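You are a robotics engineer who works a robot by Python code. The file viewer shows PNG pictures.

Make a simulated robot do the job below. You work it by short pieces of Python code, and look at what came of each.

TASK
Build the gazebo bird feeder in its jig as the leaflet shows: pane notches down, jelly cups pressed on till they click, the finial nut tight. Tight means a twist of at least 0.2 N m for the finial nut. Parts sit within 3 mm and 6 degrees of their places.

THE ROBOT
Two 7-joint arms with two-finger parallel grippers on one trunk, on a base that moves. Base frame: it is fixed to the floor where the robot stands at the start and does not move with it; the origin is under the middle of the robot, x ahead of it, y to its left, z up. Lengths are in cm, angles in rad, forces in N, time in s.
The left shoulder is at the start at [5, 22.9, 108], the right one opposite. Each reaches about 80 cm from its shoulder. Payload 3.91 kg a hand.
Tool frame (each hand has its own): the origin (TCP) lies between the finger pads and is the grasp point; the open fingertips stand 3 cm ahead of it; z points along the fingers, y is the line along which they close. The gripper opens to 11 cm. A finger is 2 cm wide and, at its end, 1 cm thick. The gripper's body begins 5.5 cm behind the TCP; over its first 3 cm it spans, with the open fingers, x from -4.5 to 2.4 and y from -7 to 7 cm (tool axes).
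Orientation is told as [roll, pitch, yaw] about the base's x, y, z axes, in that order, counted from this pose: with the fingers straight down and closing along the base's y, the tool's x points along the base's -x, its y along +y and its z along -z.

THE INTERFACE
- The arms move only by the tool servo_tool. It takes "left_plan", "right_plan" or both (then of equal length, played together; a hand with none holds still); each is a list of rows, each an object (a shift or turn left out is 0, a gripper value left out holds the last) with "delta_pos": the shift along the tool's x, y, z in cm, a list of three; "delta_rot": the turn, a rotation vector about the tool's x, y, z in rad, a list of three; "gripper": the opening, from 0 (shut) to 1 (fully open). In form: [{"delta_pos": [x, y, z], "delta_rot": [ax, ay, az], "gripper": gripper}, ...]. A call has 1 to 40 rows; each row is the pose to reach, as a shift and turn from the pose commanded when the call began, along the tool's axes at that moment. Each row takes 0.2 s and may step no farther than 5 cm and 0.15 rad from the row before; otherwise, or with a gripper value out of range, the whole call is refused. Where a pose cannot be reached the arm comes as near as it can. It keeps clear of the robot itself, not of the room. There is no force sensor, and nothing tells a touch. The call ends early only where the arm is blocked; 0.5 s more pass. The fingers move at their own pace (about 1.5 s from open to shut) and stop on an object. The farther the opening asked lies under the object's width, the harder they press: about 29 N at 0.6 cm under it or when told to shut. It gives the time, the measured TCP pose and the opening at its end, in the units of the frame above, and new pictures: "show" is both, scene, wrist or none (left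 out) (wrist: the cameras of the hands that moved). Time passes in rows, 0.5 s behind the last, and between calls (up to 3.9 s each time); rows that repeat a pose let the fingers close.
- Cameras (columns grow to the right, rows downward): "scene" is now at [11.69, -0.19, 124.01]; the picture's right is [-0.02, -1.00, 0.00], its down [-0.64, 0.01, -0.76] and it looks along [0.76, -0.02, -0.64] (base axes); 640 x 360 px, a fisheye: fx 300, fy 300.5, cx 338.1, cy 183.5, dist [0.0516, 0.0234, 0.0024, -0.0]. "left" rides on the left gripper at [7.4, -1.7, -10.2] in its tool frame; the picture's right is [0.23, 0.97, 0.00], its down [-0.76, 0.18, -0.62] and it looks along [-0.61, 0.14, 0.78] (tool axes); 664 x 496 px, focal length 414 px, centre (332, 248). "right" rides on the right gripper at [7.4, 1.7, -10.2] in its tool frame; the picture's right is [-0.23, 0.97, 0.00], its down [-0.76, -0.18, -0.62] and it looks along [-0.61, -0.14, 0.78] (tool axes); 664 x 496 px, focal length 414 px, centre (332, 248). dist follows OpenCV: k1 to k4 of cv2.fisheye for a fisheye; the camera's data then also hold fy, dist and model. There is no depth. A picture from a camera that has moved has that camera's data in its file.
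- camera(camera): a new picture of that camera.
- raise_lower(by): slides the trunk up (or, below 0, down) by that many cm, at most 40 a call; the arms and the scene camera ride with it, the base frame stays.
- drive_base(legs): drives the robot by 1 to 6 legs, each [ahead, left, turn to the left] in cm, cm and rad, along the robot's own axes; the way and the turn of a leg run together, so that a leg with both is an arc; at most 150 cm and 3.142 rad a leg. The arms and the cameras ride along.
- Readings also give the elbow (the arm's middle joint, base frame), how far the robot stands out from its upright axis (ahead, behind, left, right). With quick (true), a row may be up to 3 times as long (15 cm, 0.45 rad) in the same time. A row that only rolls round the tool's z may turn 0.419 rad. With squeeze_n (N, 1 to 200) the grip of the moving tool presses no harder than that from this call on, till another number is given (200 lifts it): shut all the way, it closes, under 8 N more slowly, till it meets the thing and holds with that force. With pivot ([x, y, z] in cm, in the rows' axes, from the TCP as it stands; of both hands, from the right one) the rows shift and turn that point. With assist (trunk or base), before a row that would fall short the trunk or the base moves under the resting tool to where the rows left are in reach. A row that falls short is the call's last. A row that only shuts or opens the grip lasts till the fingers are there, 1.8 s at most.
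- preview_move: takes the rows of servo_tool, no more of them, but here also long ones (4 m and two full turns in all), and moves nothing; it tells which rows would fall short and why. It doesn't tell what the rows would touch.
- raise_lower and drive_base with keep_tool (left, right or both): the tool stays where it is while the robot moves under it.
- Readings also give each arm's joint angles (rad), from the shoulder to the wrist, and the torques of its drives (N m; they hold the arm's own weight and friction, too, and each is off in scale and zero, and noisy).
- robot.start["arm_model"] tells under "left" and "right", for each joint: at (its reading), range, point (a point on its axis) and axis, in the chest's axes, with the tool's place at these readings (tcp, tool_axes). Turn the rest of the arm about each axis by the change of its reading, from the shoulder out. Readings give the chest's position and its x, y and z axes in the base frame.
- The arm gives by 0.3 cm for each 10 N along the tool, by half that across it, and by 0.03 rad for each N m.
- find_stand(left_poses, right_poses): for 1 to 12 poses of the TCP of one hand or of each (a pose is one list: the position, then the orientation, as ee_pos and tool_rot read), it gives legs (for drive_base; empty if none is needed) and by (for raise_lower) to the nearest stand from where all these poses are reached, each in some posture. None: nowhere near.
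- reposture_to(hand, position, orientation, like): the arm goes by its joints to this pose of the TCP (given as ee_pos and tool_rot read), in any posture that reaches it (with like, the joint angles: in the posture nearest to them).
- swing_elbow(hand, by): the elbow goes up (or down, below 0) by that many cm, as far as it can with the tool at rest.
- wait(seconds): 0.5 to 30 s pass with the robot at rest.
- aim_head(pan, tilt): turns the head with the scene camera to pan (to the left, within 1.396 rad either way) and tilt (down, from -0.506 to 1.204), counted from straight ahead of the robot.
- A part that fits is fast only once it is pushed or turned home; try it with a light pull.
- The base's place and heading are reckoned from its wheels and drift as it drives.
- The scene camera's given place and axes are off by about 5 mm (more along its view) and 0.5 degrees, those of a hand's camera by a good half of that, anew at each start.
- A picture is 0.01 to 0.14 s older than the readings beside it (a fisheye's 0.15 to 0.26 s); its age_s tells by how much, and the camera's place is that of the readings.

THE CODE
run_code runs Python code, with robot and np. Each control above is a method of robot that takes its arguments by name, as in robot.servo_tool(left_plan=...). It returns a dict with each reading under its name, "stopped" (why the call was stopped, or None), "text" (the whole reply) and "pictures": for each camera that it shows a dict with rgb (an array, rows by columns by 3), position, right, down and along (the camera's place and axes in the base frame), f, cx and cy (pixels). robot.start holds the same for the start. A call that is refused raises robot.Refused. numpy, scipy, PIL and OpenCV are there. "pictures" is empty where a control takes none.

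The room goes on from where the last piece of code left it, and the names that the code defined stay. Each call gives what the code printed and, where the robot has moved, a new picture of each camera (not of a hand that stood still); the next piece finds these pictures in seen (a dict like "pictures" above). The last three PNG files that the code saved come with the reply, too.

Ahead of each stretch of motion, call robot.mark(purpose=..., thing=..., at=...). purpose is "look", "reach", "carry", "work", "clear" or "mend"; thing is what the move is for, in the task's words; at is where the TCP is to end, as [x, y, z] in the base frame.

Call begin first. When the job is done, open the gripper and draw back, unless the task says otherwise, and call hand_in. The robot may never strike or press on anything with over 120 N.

Request:
begin()

```text
The code runs in /workdir/runs/start0.
time: 0.0
left_ee_pos: [41.13, 6.6, 103.56]
left_tool_rot: [0.0, 0.001, 0.002]
left_finger_gap: 10.99
left_joint angles: [1.761, 0.435, -1.335, 1.745, -1.339, 1.847, -1.778]
left_joint torques: [8.75, -1.52, 7.4, -1.66, -0.15, 0.07, 0.3]
left_elbow: [33.32, 34.15, 114.1]
right_ee_pos: [37.2, -30.31, 103.41]
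right_tool_rot: [-0.002, 0.0, -0.001]
right_finger_gap: 11.0
right_joint angles: [-0.295, 2.225, 0.476, 2.012, -0.96, 1.401, -2.499]
right_joint torques: [8.56, 4.56, 3.29, -3.31, 0.05, 0.07, -0.06]
right_elbow: [12.48, -46.7, 126.51]
trunk travel left (down, up): [-30.0, 20.3]
robot x, y, heading: [0.13, -0.47, 0.004]
stands out: [45.6, 29.5, 40.4, 54.4]
chest position: [0.06, 0.1, 107.89]
chest axes: [[1.0, 0.0, 0.0], [0.0, 1.0, 0.0], [0.0, 0.0, 1.0]]
head pan, tilt: [-0.021, 0.702]
at 0 s; pictures: scene, right, left
```

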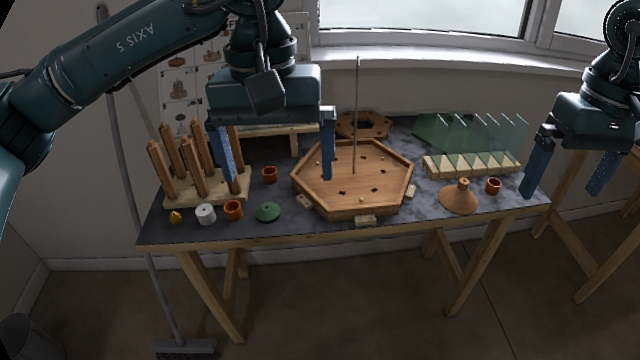

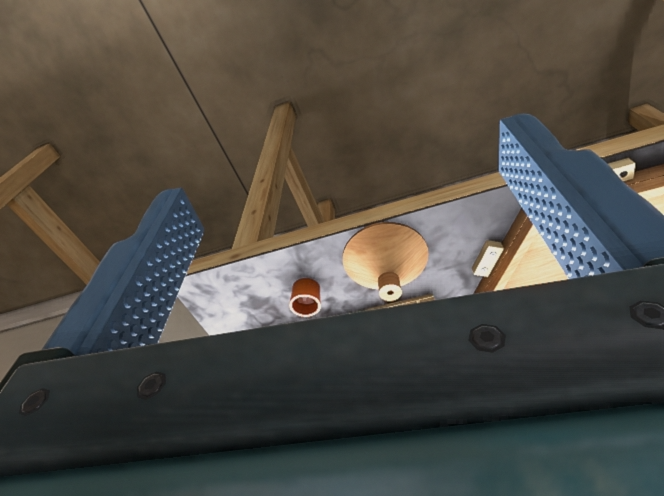

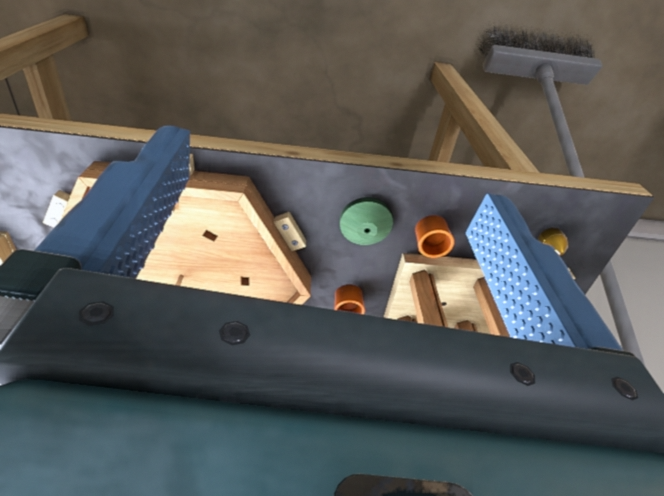

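```python
import cv2, os, json
from PIL import Image
print(robot.start.keys())
print(robot.start['arm_model'])
for k,v in robot.start['pictures'].items():
    print(k,{a:b for a,b in v.items() if a!='rgb'})
def up(img,name,box=None,s=3,gamma=1.0):
    if box is not None:
        x0,y0,x1,y1=box; img=img[y0:y1,x0:x1]
    im=cv2.resize(img,None,fx=s,fy=s,interpolation=cv2.INTER_CUBIC)
    if gamma!=1: im=(255*(im/255.)**gamma).astype(np.uint8)
    Image.fromarray(im).save(name)
up(robot.start['pictures']['scene']['rgb'],'a.png',(120,0,580,260),4,0.7)
print(os.listdir('.'))
```

```text
dict_keys(['stopped', 'text', 'time', 'left_ee_pos', 'left_tool_rot', 'left_finger_gap', 'left_joint angles', 'left_joint torques', 'left_elbow', 'right_ee_pos', 'right_tool_rot', 'right_finger_gap', 'right_joint angles', 'right_joint torques', 'right_elbow', 'trunk travel left (down, up)', 'robot x, y, heading', 'stands out', 'chest position', 'chest axes', 'head pan, tilt', 'pictures', 'arm_model'])
{'left': {'at': [1.76034, 0.43511, -1.3343, 1.74533, -1.33832, 1.84708, -1.77797], 'range': [[-1.15192, 2.96706], [-0.40143, 2.56563], [-2.56563, 2.56563], [0.03491, 2.51327], [-2.86234, 2.86234], [-2.00713, 2.00713], [-3.00197, 3.00197]], 'point': [[5.0, 16.46, 0.0], [5.0, 22.9, 0.0], [13.28, 26.82, 1.59], [33.33, 34.2, 5.91], [37.11, 25.69, 8.97], [41.15, 6.48, 14.54], [41.15, 6.48, 9.04]], 'axis': [[0.0, -1.0, 0.0], [-0.1884, 0.0, 0.9821], [-0.8906, -0.4215, -0.1708], [0.2801, -0.2124, -0.9362], [-0.1981, 0.9414, -0.2729], [0.9786, 0.206, 0.0], [0.0, 0.0001, 1.0]], 'slides': [False, False, False, False, False, False, False], 'tcp': [41.15, 6.48, -4.46], 'tool_axes': [[-1.0, -0.0003, 0.0], [-0.0003, 1.0, -0.0001], [0.0, -0.0001, -1.0]]}, 'right': {'at': [-0.29548, 2.22547, 0.47665, 2.01167, -0.96028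, 1.40237, -2.49879], 'range': [[-1.15192, 2.96706], [-0.40143, 2.56563], [-2.56563, 2.56563], [0.03491, 2.51327], [-2.86234, 2.86234], [-2.00713, 2.00713], [-3.00197, 3.00197]], 'point': [[5.0, -16.46, 0.0], [5.0, -22.9, 0.0], [6.65, -30.28, 5.42], [12.41, -46.93, 18.24], [21.12, -42.46, 17.76], [37.21, -30.4, 14.34], [37.21, -30.4, 8.84]], 'axis': [[0.0, -1.0, 0.0], [-0.9567, 0.0, 0.2912], [0.1773, -0.7933, 0.5825], [-0.2337, 0.541, 0.8079], [0.789, 0.5911, -0.1676], [-0.5995, 0.8004, 0.0004], [-0.0002, 0.0003, -1.0]], 'slides': [False, False, False, False, False, False, False], 'tcp': [37.21, -30.39, -4.66], 'tool_axes': [[-1.0, -0.0002, 0.0002], [-0.0002, 1.0, 0.0003], [-0.0002, 0.0003, -1.0]]}}
scene {'position': array([ 11.69,  -0.19, 124.01]), 'right': array([-0.0208, -0.9998,  0.    ]), 'down': array([-0.6448,  0.0134, -0.7642]), 'along': array([ 0.7641, -0.0159, -0.6449]), 'f': 300.0, 'cx': 338.1, 'cy': 183.5, 'fy': 300.5, 'dist': array([ 0.0516,  0.0234,  0.0024, -0.    ]), 'model': 'fisheye', 'age_s': 0.226}
right {'position': array([ 29.95, -28.77, 113.6 ]), 'right': array([2.260e-01, 9.741e-01, 1.000e-04]), 'down': array([ 0.7621, -0.1769,  0.6228]), 'along': array([ 0.6067, -0.1407, -0.7824]), 'f': 414.2, 'cx': 332.0, 'cy': 248.0, 'age_s': 0.045}
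left {'position': array([ 33.89,   4.88, 113.89]), 'right': array([-2.279e-01,  9.737e-01, -7.000e-04]), 'down': array([0.7615, 0.1786, 0.6231]), 'along': array([ 0.6068,  0.1414, -0.7822]), 'f': 414.2, 'cx': 332.0, 'cy': 248.0, 'age_s': 0.025}
['now.json', '.link', '.new', 'a.png', '.mark', '.shown', 'printed.txt', 'pics']
at 0 s; pictures: a.png
```

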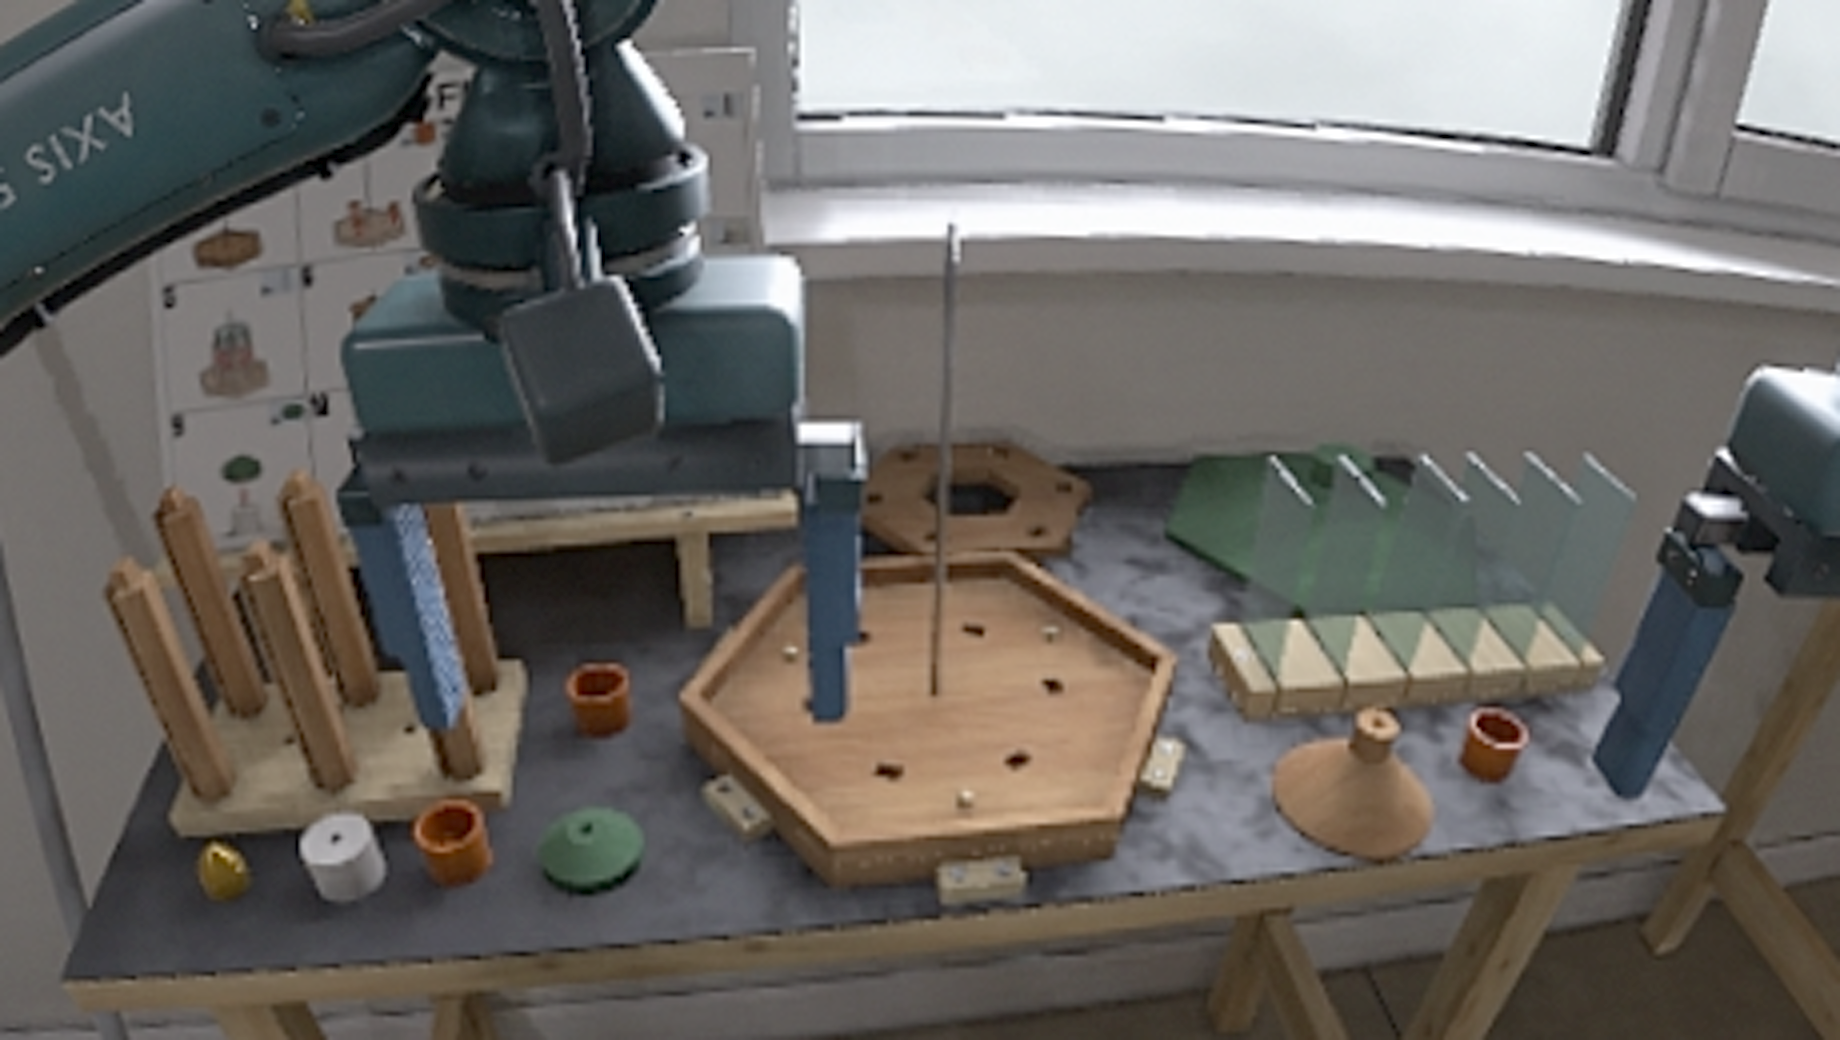

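```python
from scipy.spatial.transform import Rotation as Rot
from scipy.optimize import least_squares
np.set_printoptions(precision=3,suppress=True,linewidth=150)
def camR(p): return np.array([p['right'],p['down'],p['along']],float)
def ray(p,uv):
    uv=np.array(uv,float).reshape(-1,2)
    if p.get('model')=='fisheye':
        K=np.array([[p['f'],0,p['cx']],[0,p['fy'],p['cy']],[0,0,1]])
        n=cv2.fisheye.undistortPoints(uv.reshape(-1,1,2),K,np.array(p['dist'],float)).reshape(-1,2)
    else:
        n=(uv-[p['cx'],p['cy']])/p['f']
    d=np.c_[n,np.ones(len(n))]@camR(p)
    d/=np.linalg.norm(d,axis=1)[:,None]
    return d[0] if len(d)==1 else d
def proj(p,X):
    X=np.array(X,float).reshape(-1,3)
    c=(X-p['position'])@camR(p).T
    if p.get('model')=='fisheye':
        r=np.hypot(c[:,0],c[:,1]); th=np.arctan2(r,c[:,2]); k=p['dist']
        td=th*(1+k[0]*th**2+k[1]*th**4+k[2]*th**6+k[3]*th**8)
        uv=np.c_[p['f']*td*c[:,0]/r+p['cx'],p['fy']*td*c[:,1]/r+p['cy']]
    else:
        uv=np.c_[p['f']*c[:,0]/c[:,2]+p['cx'],p['f']*c[:,1]/c[:,2]+p['cy']]
    return uv[0] if len(uv)==1 else uv
def onz(p,uv,z):
    d=ray(p,uv).reshape(-1,3); t=(z-p['position'][2])/d[:,2]
    X=p['position']+d*t[:,None]
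    return X[0] if len(X)==1 else X
def tri(*obs):
    A=np.zeros((3,3));b=np.zeros(3)
    for p,uv in obs:
        d=ray(p,uv);M=np.eye(3)-np.outer(d,d);A+=M;b+=M@p['position']
    X=np.linalg.solve(A,b)
    return X,[np.round(proj(p,X)-uv,1).tolist() for p,uv in obs]
S0,L0,R0=[robot.start['pictures'][k] for k in('scene','left','right')]
def z2(u,v,box,s): return ((u+.5)/s-.5+box[0],(v+.5)/s-.5+box[1])
B=(120,0)
print('cap hole',tri((S0,z2(586,828,B,4)),(L0,(367,230))))
print('cone top',tri((S0,z2(1377,720,B,4)),(R0,(390,293))))
print('cup R',tri((S0,z2(1497,727,B,4)),(R0,(305,305))))
print('cup L',tri((S0,z2(451,822,B,4)),(L0,(436,243))))
print('table corner',tri((S0,z2(66,980,B,4)),(L0,(652,197))))
print('hole',tri((S0,z2(888,771,B,4)),(L0,(209,236))))
print('hole',tri((S0,z2(815,706,B,4)),(L0,(245,281))))
up(L0['rgb'],'l.png',(30,100,664,360),3)
up(R0['rgb'],'r.png',(180,130,664,360),3)
```

```text
cap hole (array([58.171, 14.492, 78.43 ]), [[0.7, -0.0], [1.4, 0.2]])
cone top (array([ 61.038, -29.766,  82.902]), [[0.1, 0.3], [0.3, 0.7]])
cup R (array([ 63.466, -39.721,  80.211]), [[0.1, 0.3], [0.3, 0.7]])
cup L (array([57.428, 21.787, 79.558]), [[0.9, 0.2], [1.8, 0.7]])
table corner (array([49.794, 46.109, 73.697]), [[1.1, 0.8], [2.6, 1.8]])
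hole (array([63.555, -2.08 , 77.521]), [[-0.0, 0.0], [-0.1, 0.0]])
hole (array([69.35 ,  2.35 , 77.688]), [[-0.4, 0.3], [-1.1, 0.4]])
at 0 s; pictures: l.png, r.png
```

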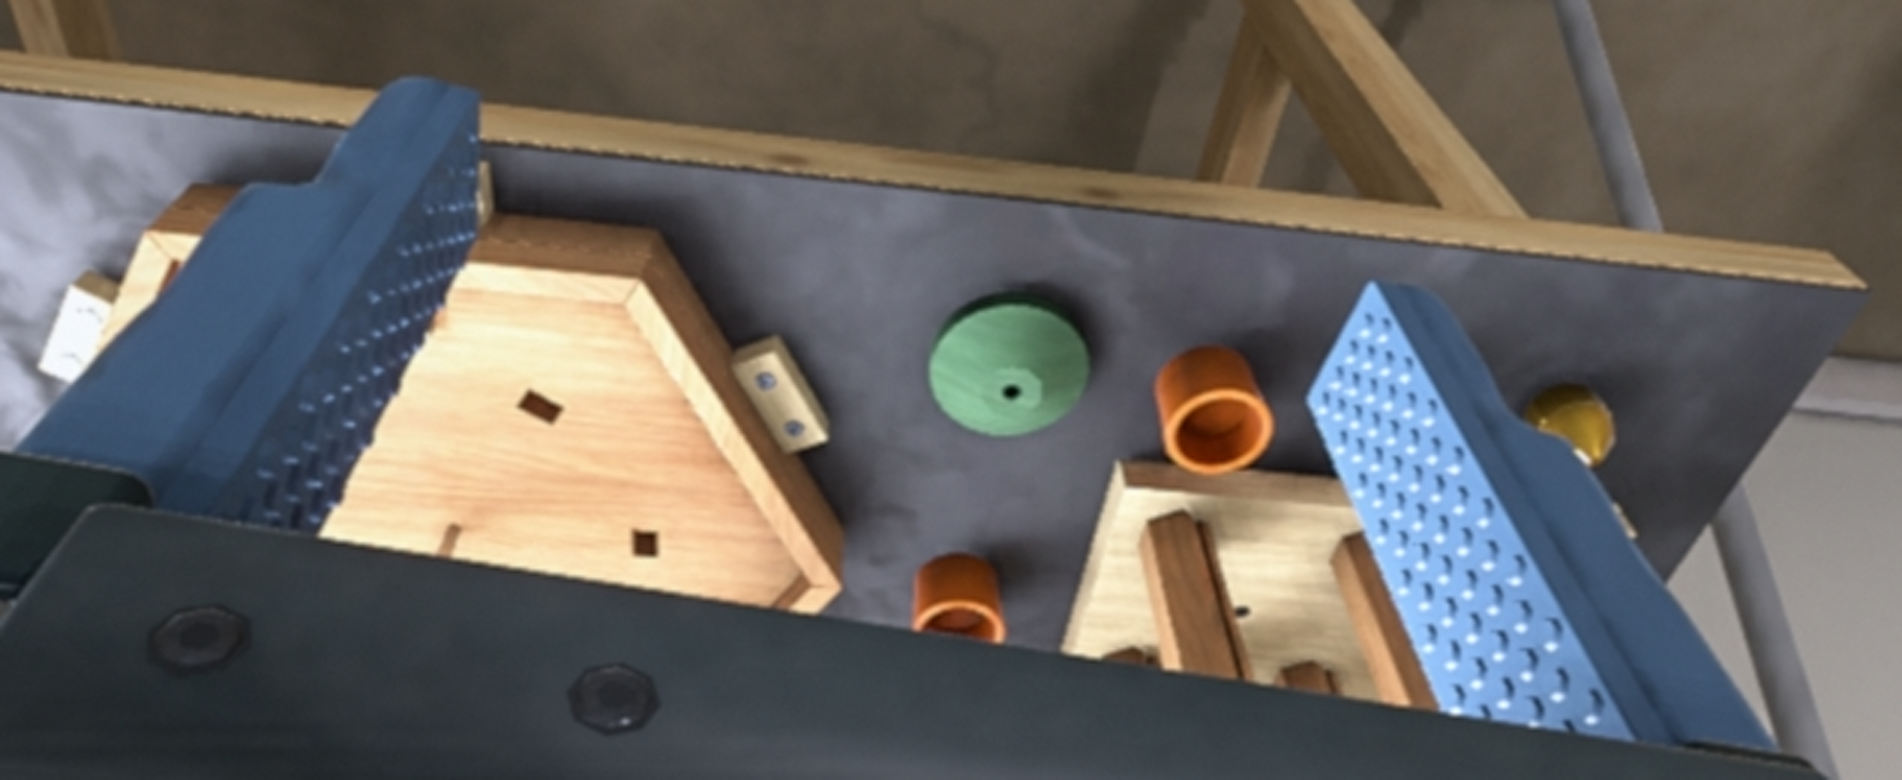

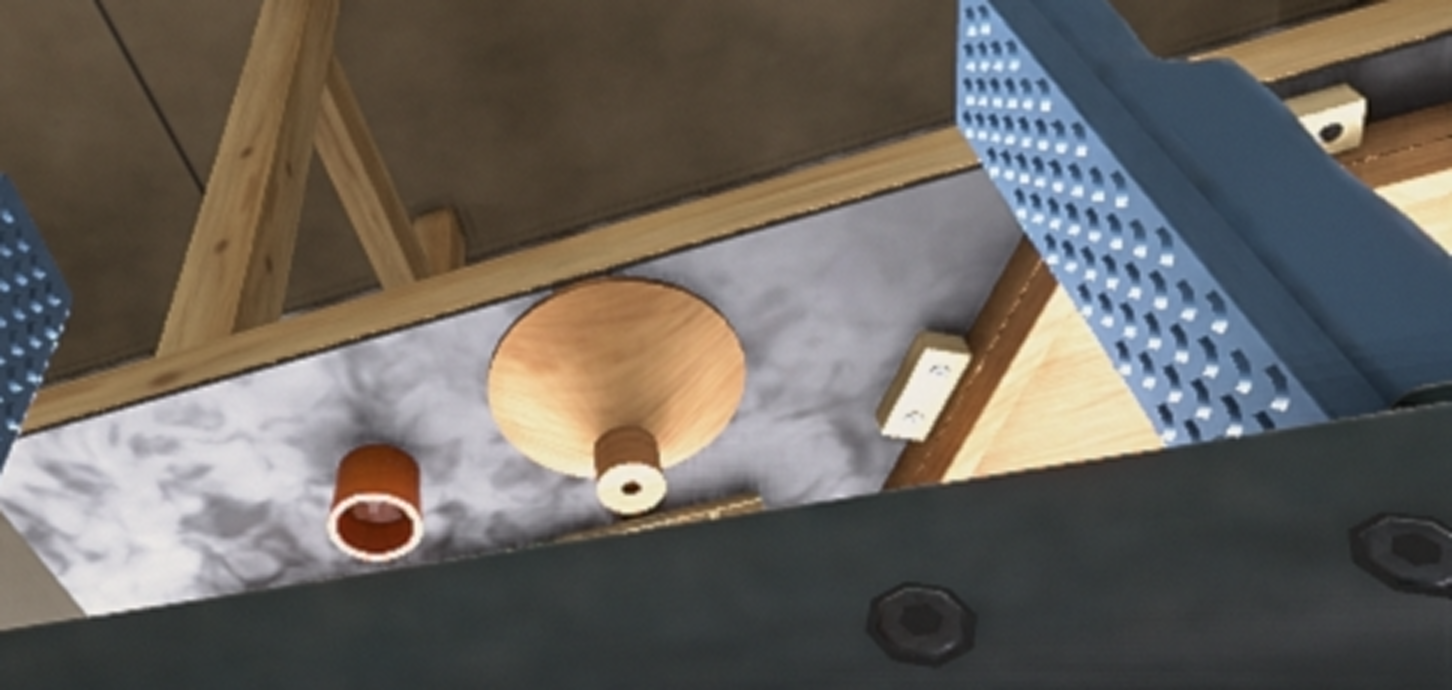

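```python
for n,uv in dict(footL=(240,343),footR=(450,316),footLb=(243,278),footRb=(427,258)).items(): print(n,onz(S0,uv,0))
for n,uv,z in [('standleg',(697,625),75.8),('rodbase',(934,694),77.6),('ring',(970,495),77),('roofknob',(1340,455),82),('tableL',(66,980),75.8),('tableR',(1722,808),75.8),('back',(1130,465),75.8),
  ('rackFL',(1247,718),75.8),('rackFR',(1600,685),75.8),('postFL',(210,795),78),('postFM',(335,788),78),('postFR',(462,775),78),('postBL',(245,712),78),('postBM',(360,702),78),('postBR',(482,690),78),('nut',(224,885),76),('cupola',(345,880),76),('cup2',(600,720),76)]:
    print(n,onz(S0,z2(*uv,B,4),z))
d=ray(S0,z2(953,224,B,4)); t=(71-S0['position'][0])/d[0]; print('rod top',S0['position']+t*d)
for uv in [(752,50),(150,270),(170,560),(797,495)]:
    d=ray(S0,z2(*uv,B,4))
    print([ (S0['position']+(x-S0['position'][0])/d[0]*d).round(1) for x in (80,90)])
print(robot.start['text'])
up(S0['rgb'],'a.png',(140,0,330,150),7,0.7)
```

```text
footL [55.49  40.233  0.   ]
footR [ 65.663 -51.482   0.   ]
footLb [88.403 44.508  0.   ]
footRb [ 98.646 -47.523  -0.   ]
standleg [81.142 10.854 75.8  ]
rodbase [70.62  -5.179 77.6  ]
ring [97.381 -9.76  77.   ]
roofknob [ 96.049 -39.934  82.   ]
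tableL [48.426 44.599 75.8  ]
tableR [ 60.143 -57.824  75.8  ]
back [105.263 -24.729  75.8  ]
rackFL [ 70.071 -25.734  75.8  ]
rackFR [ 73.441 -54.802  75.8  ]
postFL [61.421 39.35  78.   ]
postFM [62.019 30.972 78.   ]
postFR [63.097 23.098 78.   ]
postBL [69.47  40.145 78.   ]
postBM [70.265 31.971 78.   ]
postBR [71.255 23.77  78.   ]
nut [55.844 36.876 76.   ]
cupola [56.407 29.149 76.   ]
cup2 [70.472 16.108 76.   ]
rod top [ 71.     -5.344 106.987]
[array([ 80. ,   4.9, 114.4]), array([ 90. ,   5.7, 113. ])]
[array([ 80. ,  43.3, 104.8]), array([ 90. ,  49.6, 102. ])]
[array([80. , 48.9, 83.7]), array([90. , 56.1, 77.8])]
[array([80. ,  3.3, 86.7]), array([90. ,  3.9, 81.2])]
time: 0.0
left_ee_pos: [41.13, 6.6, 103.56]
left_tool_rot: [0.0, 0.001, 0.002]
left_finger_gap: 10.99
left_joint angles: [1.761, 0.435, -1.335, 1.745, -1.339, 1.847, -1.778]
left_joint torques: [8.75, -1.52, 7.4, -1.66, -0.15, 0.07, 0.3]
left_elbow: [33.32, 34.15, 114.1]
right_ee_pos: [37.2, -30.31, 103.41]
right_tool_rot: [-0.002, 0.0, -0.001]
right_finger_gap: 11.0
right_joint angles: [-0.295, 2.225, 0.476, 2.012, -0.96, 1.401, -2.499]
right_joint torques: [8.56, 4.56, 3.29, -3.31, 0.05, 0.07, -0.06]
right_elbow: [12.48, -46.7, 126.51]
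trunk travel left (down, up): [-30.0, 20.3]
robot x, y, heading: [0.13, -0.47, 0.004]
stands out: [45.6, 29.5, 40.4, 54.4]
chest position: [0.06, 0.1, 107.89]
chest axes: [[1.0, 0.0, 0.0], [0.0, 1.0, 0.0], [0.0, 0.0, 1.0]]
head pan, tilt: [-0.021, 0.702]
at 0 s; pictures: a.png
```

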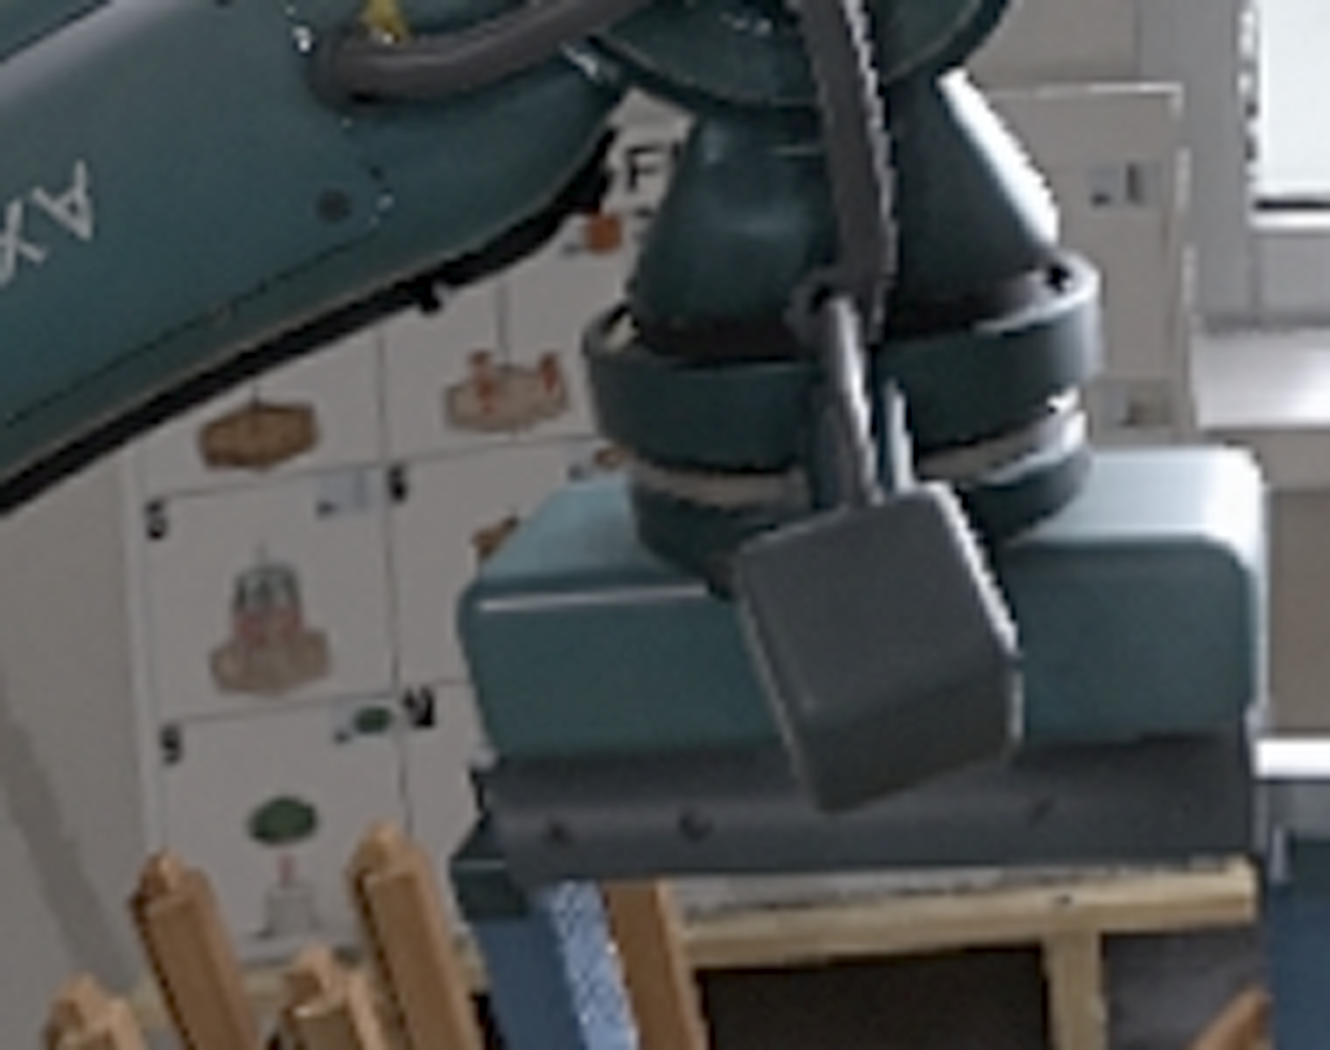

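```python
RD=np.diag([-1.,1,-1])
def rpy2R(r): return Rot.from_euler('xyz',r).as_matrix()@RD
def R2rpy(R): return Rot.from_matrix(R@RD).as_euler('xyz')
def Ryaw(y,p=0,r=0): return rpy2R([r,p,y])
last=robot.start
CMD={}
def meas(h,r=None):
    r=r or last
    return np.array(r[h+'_ee_pos'],float),rpy2R(r[h+'_tool_rot'])
def sync(*hs):
    for h in hs or ('left','right'): CMD[h]=meas(h)
sync()
GR={'left':1.0,'right':1.0}
def path(h,wps,v=4.0,w=0.13,blend=True,start=None):
    """wps: list of dict(p,R,g,v); returns list of (p,R,g) rows, corners rounded"""
    p0,R0_=start or CMD[h]; g0=GR[h]
    P=[p0];RR=[R0_];G=[g0];T=[0.]
    for wp in wps:
        p=np.array(wp.get('p',P[-1]),float);R=wp.get('R',RR[-1]);g=wp.get('g',G[-1])
        a=np.linalg.norm(Rot.from_matrix(R@RR[-1].T).as_rotvec())
        t=max(np.linalg.norm(p-P[-1])/wp.get('v',v),a/wp.get('w',w),wp.get('t',0.01))
        P.append(p);RR.append(R);G.append(g);T.append(T[-1]+t)
    n=int(np.ceil(T[-1]-1e-6)); T=np.array(T)*n/T[-1]
    def at(t):
        t=min(max(t,0),T[-1]); i=min(np.searchsorted(T,t,side='right')-1,len(T)-2); f=(t-T[i])/(T[i+1]-T[i])
        return P[i]+(P[i+1]-P[i])*f, Rot.from_rotvec(f*Rot.from_matrix(RR[i+1]@RR[i].T).as_rotvec()).as_matrix()@RR[i], G[i]+(G[i+1]-G[i])*f
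    out=[]
    if blend:
        for k in range(1,n+2):
            s=[at(k-0.5+d) for d in (-0.5,-0.25,0,0.25,0.5)]
            out.append((np.mean([x[0] for x in s],0),Rot.from_matrix([x[1] for x in s]).mean().as_matrix(),float(s[-1][2])))
    else:
        out=[at(k) for k in range(1,n+1)]
    return out
def rows(h,pl,grip=True):
    p0,R0_=CMD[h]; o=[]
    for p,R,g in pl:
        d=dict(delta_pos=(R0_.T@(p-p0)).round(4).tolist(),delta_rot=Rot.from_matrix(R0_.T@R).as_rotvec().round(5).tolist())
        if grip and abs(g-GR[h])>1e-6 or any('gripper' in x for x in o): d['gripper']=float(np.clip(g,0,1))
        o.append(d)
    return o
LOG=[]
def status(r,hs=('left','right')):
    print('t',r['time'],'stopped:',r['stopped'],'chest',r['chest position'])
    for h in hs:
        p,R=meas(h,r)
        print(' ',h,p,np.array(r[h+'_tool_rot']),'gap',r[h+'_finger_gap'],'err',(p-CMD[h][0]).round(2),Rot.from_matrix(R@CMD[h][1].T).as_rotvec().round(3))
        print('     q',r[h+'_joint angles'],'tau',r[h+'_joint torques'])
def run(plans,show='none',quiet=False,**kw):
    global last
    n=max(len(v) for v in plans.values())
    plans={h:v+[v[-1]]*(n-len(v)) for h,v in plans.items()}
    for i in range(0,n,40):
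        a={h+'_plan':rows(h,v[i:i+40]) for h,v in plans.items()}
        if i+40>=n and show!='none': a['show']=show
        r=robot.servo_tool(**a,**kw); last=r; LOG.append(r)
        for h,v in plans.items():
            e=v[i:i+40][-1]; CMD[h]=(e[0].copy(),e[1].copy()); GR[h]=e[2]
        if r['stopped']:
            print('STOPPED',r['text']); status(r,list(plans)); sync(*plans); raise RuntimeError('stopped')
    if not quiet: status(r,list(plans))
    return r
def go(h,wps,show='none',v=4.0,w=0.13,blend=True,**kw): return run({h:path(h,wps,v,w,blend)},show,**kw)
def prev(h,wps):
    pl=path(h,wps)[:40]
    r=robot.preview_move(**{h+'_plan':rows(h,pl)}); print(len(pl),r['text'])
prev('left',[dict(p=[57,23,111],R=Ryaw(-0.08,-0.82))])
```

```text
8 every row is in reach
at 0 s; pictures: scene
```

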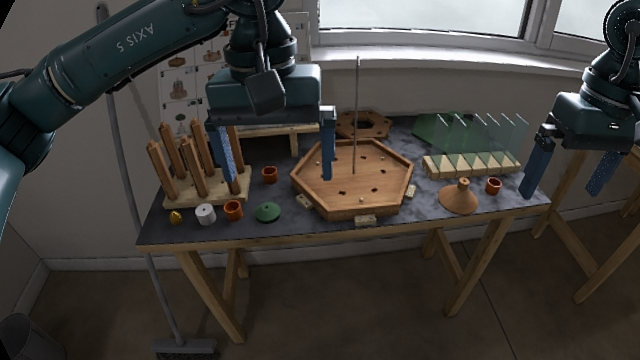

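```python
def handcam(h):
    p,R=meas(h,robot.start); c=robot.start['pictures'][h]
    return R.T@(c['position']-p), camR(c)@R
HC={h:handcam(h) for h in('left','right')}
print(HC)
def vcam(h,p,R):
    t,M=HC[h]; A=M@R.T
    return dict(position=np.array(p)+R@t,right=A[0],down=A[1],along=A[2],f=414.2,cx=332.,cy=248.)
lf=[[89,5.6,113],[84,46,112],[76,46,86],[80.5,3.3,86.5]]
for p,y,pt,r in [([57,23,111],-0.08,-0.82,0),([55,24,111],-0.08,-0.75,0),([55,25,111],0,-0.75,0),([55,25,111],0.15,-0.78,-0.2),([54,25,113],0.15,-0.74,-0.2)]:
    print(p,y,pt,proj(vcam('left',p,Ryaw(y,pt,r)),lf).round().tolist())
```

```text
{'left': (array([  7.254,  -1.706, -10.323]), array([[ 0.226,  0.974,  0.001],
       [-0.761,  0.177, -0.624],
       [-0.608,  0.14 ,  0.782]])), 'right': (array([  7.252,   1.512, -10.193]), array([[-0.225,  0.974, -0.002],
       [-0.762, -0.177, -0.622],
       [-0.607, -0.139,  0.783]]))}
[57, 23, 111] -0.08 -0.82 [[142.0, 256.0], [539.0, 313.0], [630.0, 16.0], [142.0, -45.0]]
[55, 24, 111] -0.08 -0.75 [[135.0, 278.0], [517.0, 328.0], [586.0, 52.0], [140.0, -0.0]]
[55, 25, 111] 0 -0.75 [[93.0, 271.0], [479.0, 323.0], [548.0, 57.0], [100.0, -21.0]]
[55, 25, 111] 0.15 -0.78 [[98.0, 231.0], [471.0, 338.0], [581.0, 83.0], [144.0, -58.0]]
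[54, 25, 113] 0.15 -0.74 [[104.0, 226.0], [468.0, 331.0], [569.0, 85.0], [156.0, -50.0]]
at 0 s; pictures: none, as the robot has not moved
```

```python
robot.mark(purpose='look',thing='leaflet',at=[51,26,110])
r=go('left',[dict(p=[51,26,110],R=Ryaw(-0.06,-0.82))],show='both')
L1=r['pictures']['left'];S1=r['pictures']['scene']
up(L1['rgb'][::-1,::-1],'l.png',(40,150,600,496),3)
```

```text
t 2.1 stopped: None chest [0.06, 0.1, 107.84]
  left [ 51.09  25.94 109.92] [ 0.001 -0.822 -0.063] gap 10.99 err [ 0.09 -0.06 -0.08] [ 0.001 -0.002 -0.002]
     q [1.854, 1.093, -1.389, 2.028, -1.897, 1.374, -2.248] tau [6.53, -3.58, 7.18, -2.31, -0.74, -0.3, 0.35]
at 2 s; pictures: scene, left, l.png
```

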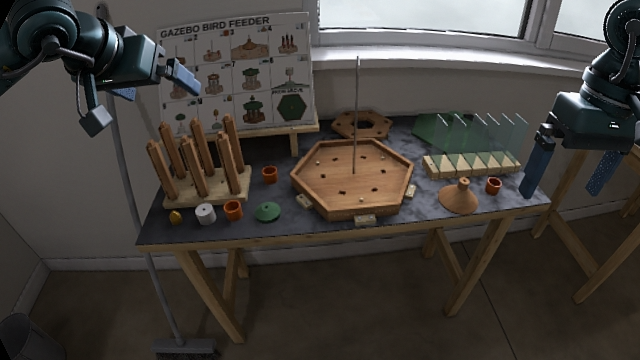

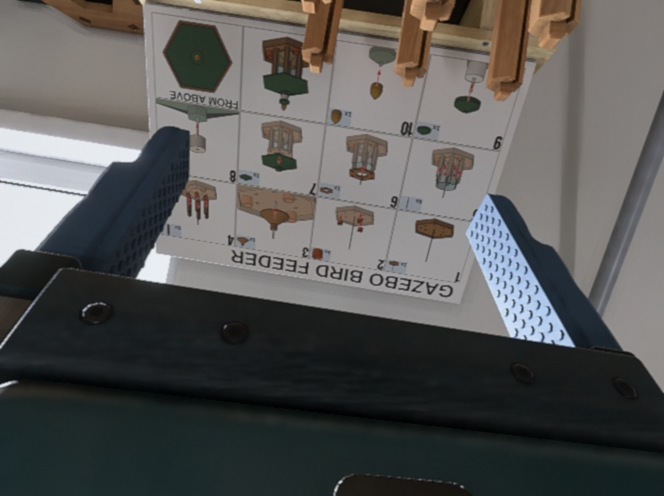

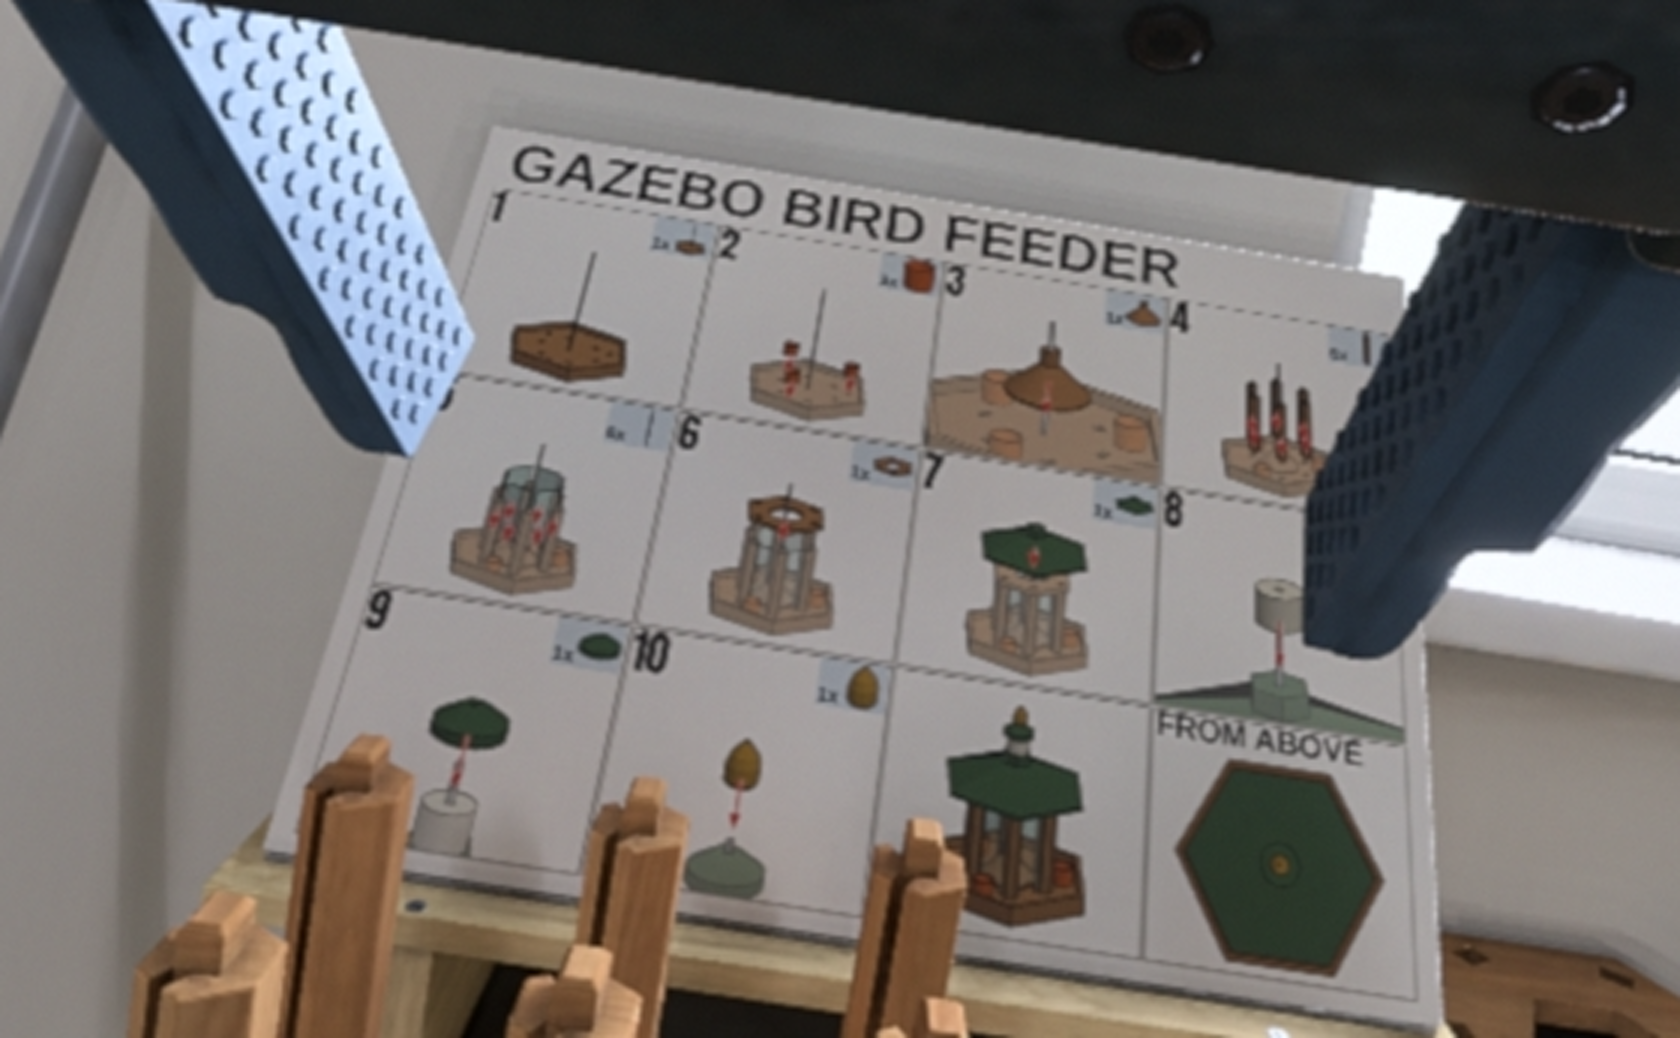

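```python
def avg(cam,n=4):
    ps=[robot.camera(camera=cam)['pictures'][cam] for i in range(n)]
    p=dict(ps[-1]); st=np.array([q['rgb'] for q in ps],float); p['rgb']=st.mean(0).round().astype(np.uint8); print('noise',st.std(0).mean()); return p
L1=avg('left');S1=avg('scene')
im=L1['rgb'][::-1,::-1]
up(im,'l.png',(170,210,510,380),5,0.8)
up(im,'l2.png',(70,370,530,496),4,0.7)
up(S1['rgb'],'a.png',(140,90,560,240),4.5,0.7)
```

```text
noise 3.0610755448568496
noise 0.6025206246736823
at 2 s; pictures: l.png, l2.png, a.png
```

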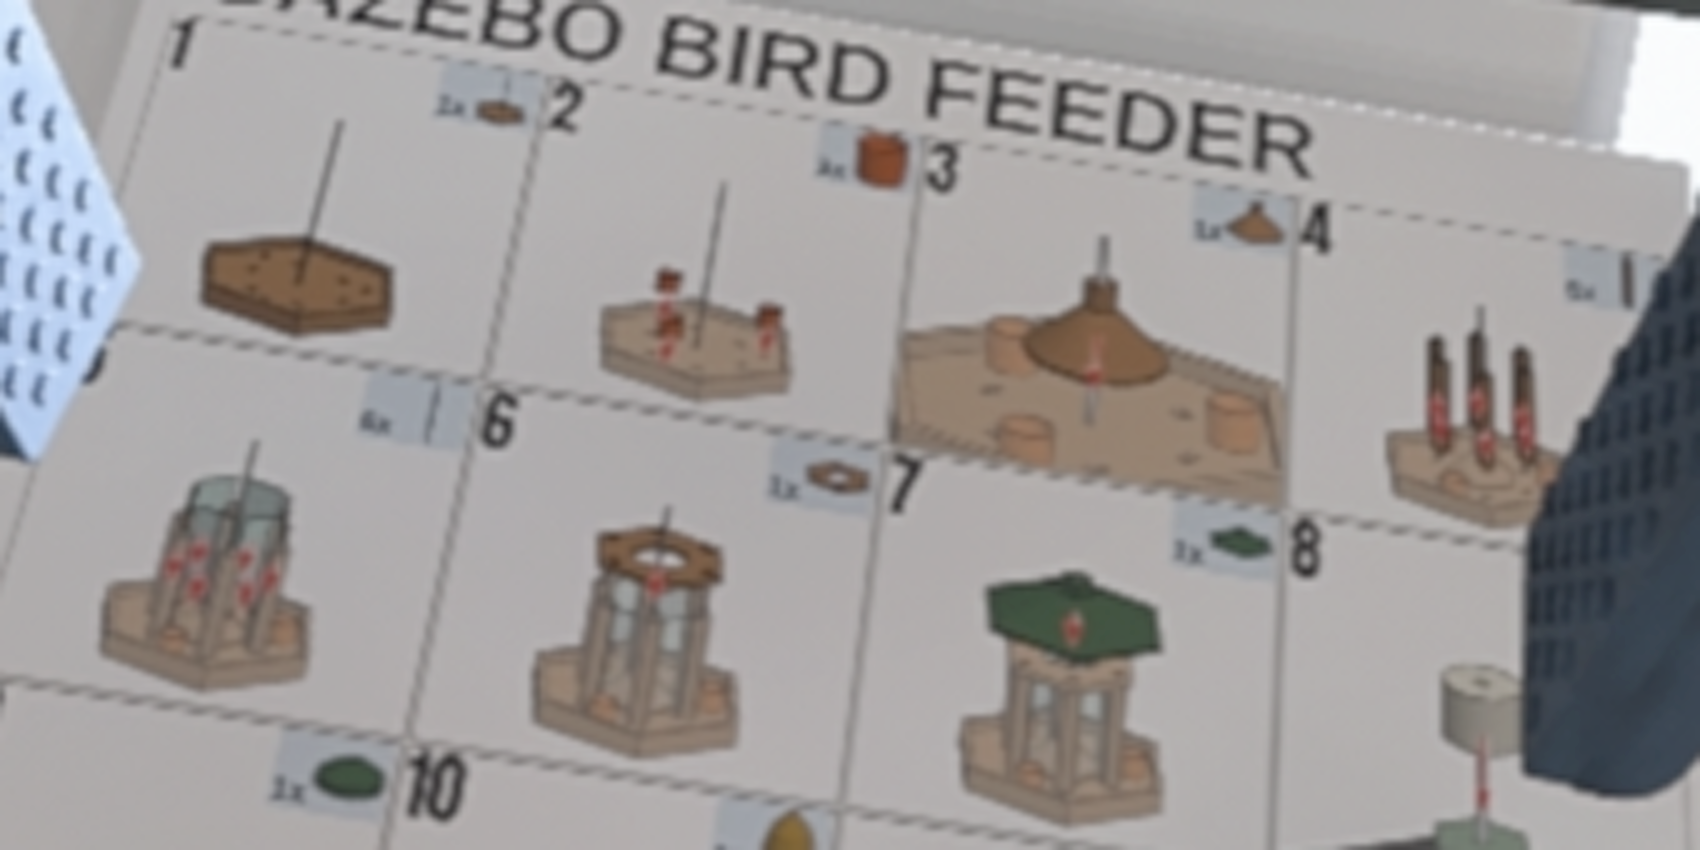

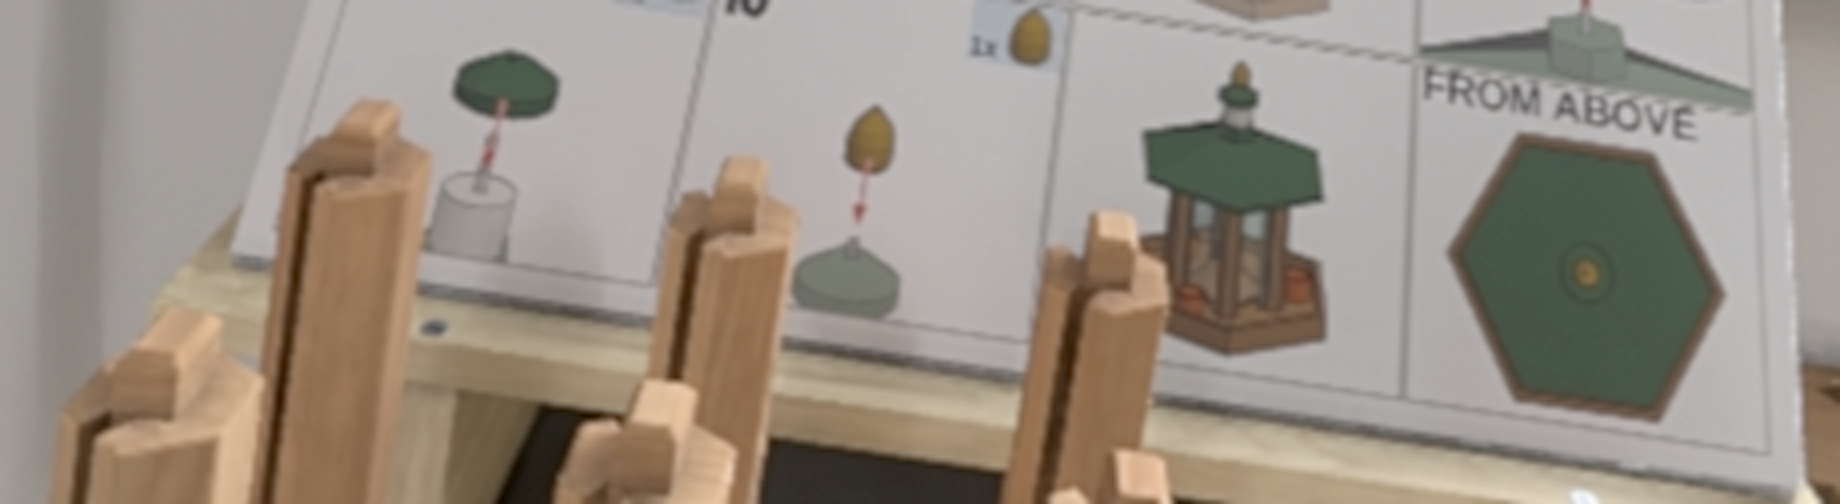

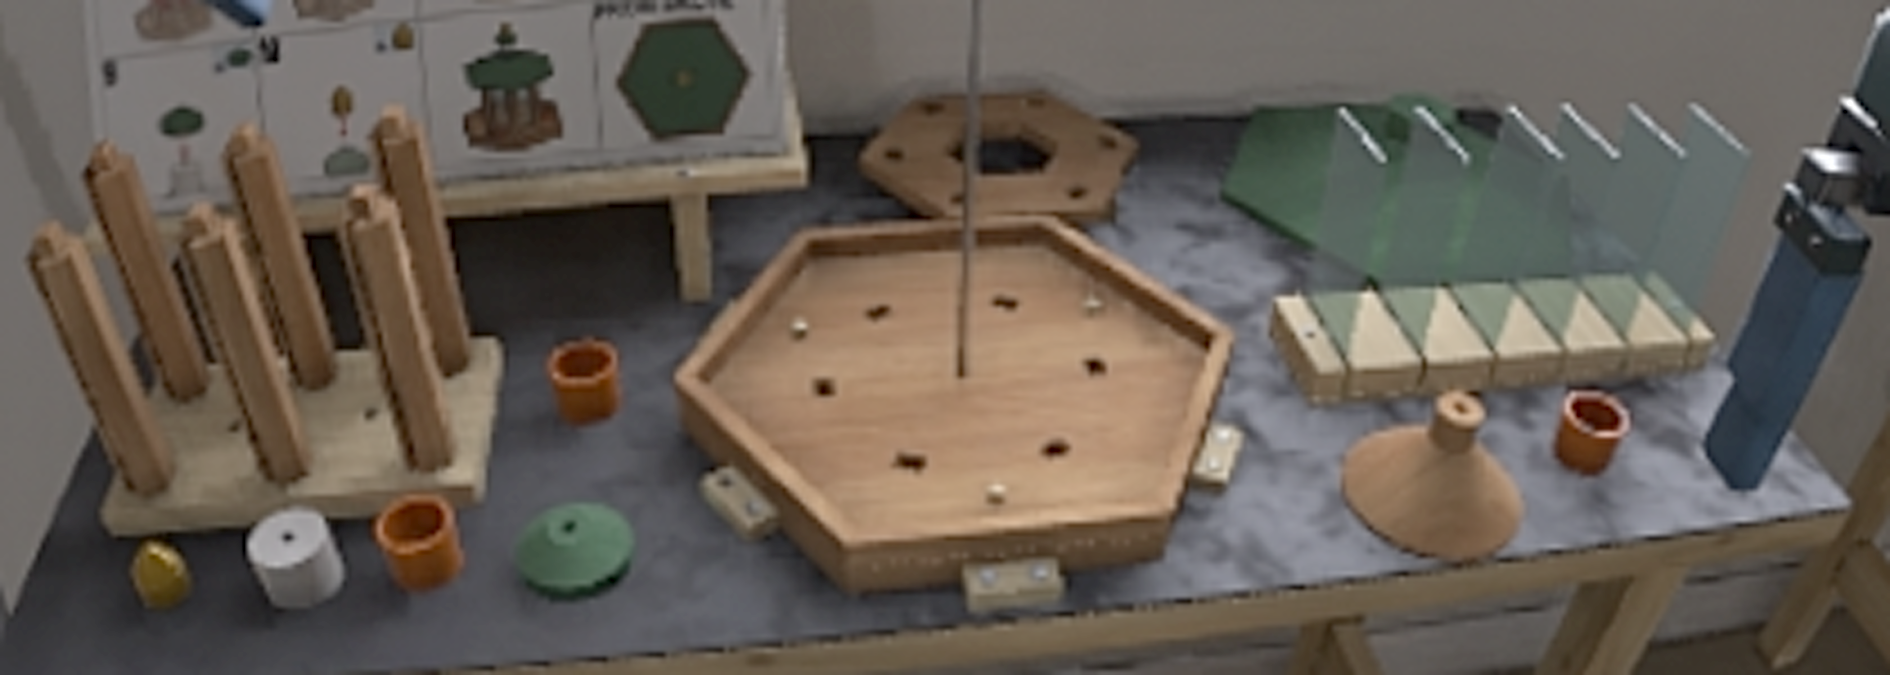

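```python
B2=(140,90)
holes=np.array([onz(S1,z2(*uv,B2,4.5),77.6) for uv in [(878,313),(824,387),(910,461),(1056,449),(1095,366),(1005,302)]])
c=holes.mean(0);print(c);d=holes-c;print(np.hypot(d[:,0],d[:,1]),np.degrees(np.arctan2(d[:,1],d[:,0])))
pegs=np.array([onz(S1,z2(*uv,B2,4.5),78.3) for uv in [(799,327),(996,492),(1092,301)]]);d=pegs-c;print(pegs,np.hypot(d[:,0],d[:,1]),np.degrees(np.arctan2(d[:,1],d[:,0])))
def lrot(u,v,box,s): 
    a=z2(u,v,box,s); return (663-a[0],495-a[1])
BL=(70,370)
for a,b in [((54,228),(190,320)),((108,147),(370,105)),((204,208),(665,390)),((247,128),(742,165)),((396,110),(1112,220)),((364,192),(1140,460)),((684,78),(1586,272))]:
    print(tri((S1,z2(*a,B2,4.5)),(L1,lrot(*b,BL,4))))
print('leaflet TR',tri((S1,(308,12.5)),(L1,lrot(1402,278,(40,150),3))))
print('leaflet TL',tri((S1,(155.5,27.5)),(L1,lrot(494,127,(40,150),3))))
AM=robot.start['arm_model']
def fk(h,q,full=False):
    m=AM[h];R=np.eye(3);t=np.zeros(3);pts=[];axs=[]
    for i in range(7):
        a=np.array(m['axis'][i]);a/=np.linalg.norm(a);p=np.array(m['point'][i])
        pts.append(R@p+t);axs.append(R@a)
        Ri=Rot.from_rotvec(a*(q[i]-m['at'][i])).as_matrix()
        t=t+R@(p-Ri@p);R=R@Ri
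    P=R@np.array(m['tcp'])+t;RR=R@np.array(m['tool_axes']).T
    return (P,RR,np.array(pts),np.array(axs)) if full else (P,RR)
P,RR=fk('left',last['left_joint angles']);print(P+last['chest position'],R2rpy(RR))
```

```text
[70.511 -5.205 77.6  ]
[7.629 7.656 7.636 7.732 7.654 7.735] [  36.711   96.02   156.292 -143.608  -84.058  -23.182]
[[ 74.374   3.914  78.3  ]
 [ 60.343  -6.296  78.3  ]
 [ 76.673 -13.321  78.3  ]] [ 9.903 10.226 10.191] [  67.04  -173.874  -52.798]
(array([60.575, 37.378, 95.328]), [[0.4, -1.0], [3.0, -3.2]])
(array([68.321, 38.45 , 95.109]), [[-0.0, -0.0], [0.0, -0.1]])
(array([62.682, 30.588, 94.546]), [[0.1, -0.5], [0.8, -1.6]])
(array([70.386, 31.45 , 94.463]), [[-0.0, 0.3], [-0.3, 0.8]])
(array([72.093, 23.844, 94.075]), [[-0.0, 0.3], [-0.2, 1.0]])
(array([64.048, 23.018, 94.179]), [[0.1, -0.6], [0.6, -2.1]])
(array([83.421, 10.518, 89.636]), [[-0.0, 0.6], [-0.2, 1.7]])
leaflet TR (array([ 97.559,   6.025, 111.465]), [[0.5, 1.2], [0.5, 2.5]])
leaflet TL (array([ 94.099,  48.707, 111.764]), [[2.7, 2.2], [3.6, 6.5]])
[ 51.098  26.016 109.888] [ 0.    -0.824 -0.063]
at 2 s; pictures: none, as the robot has not moved
```

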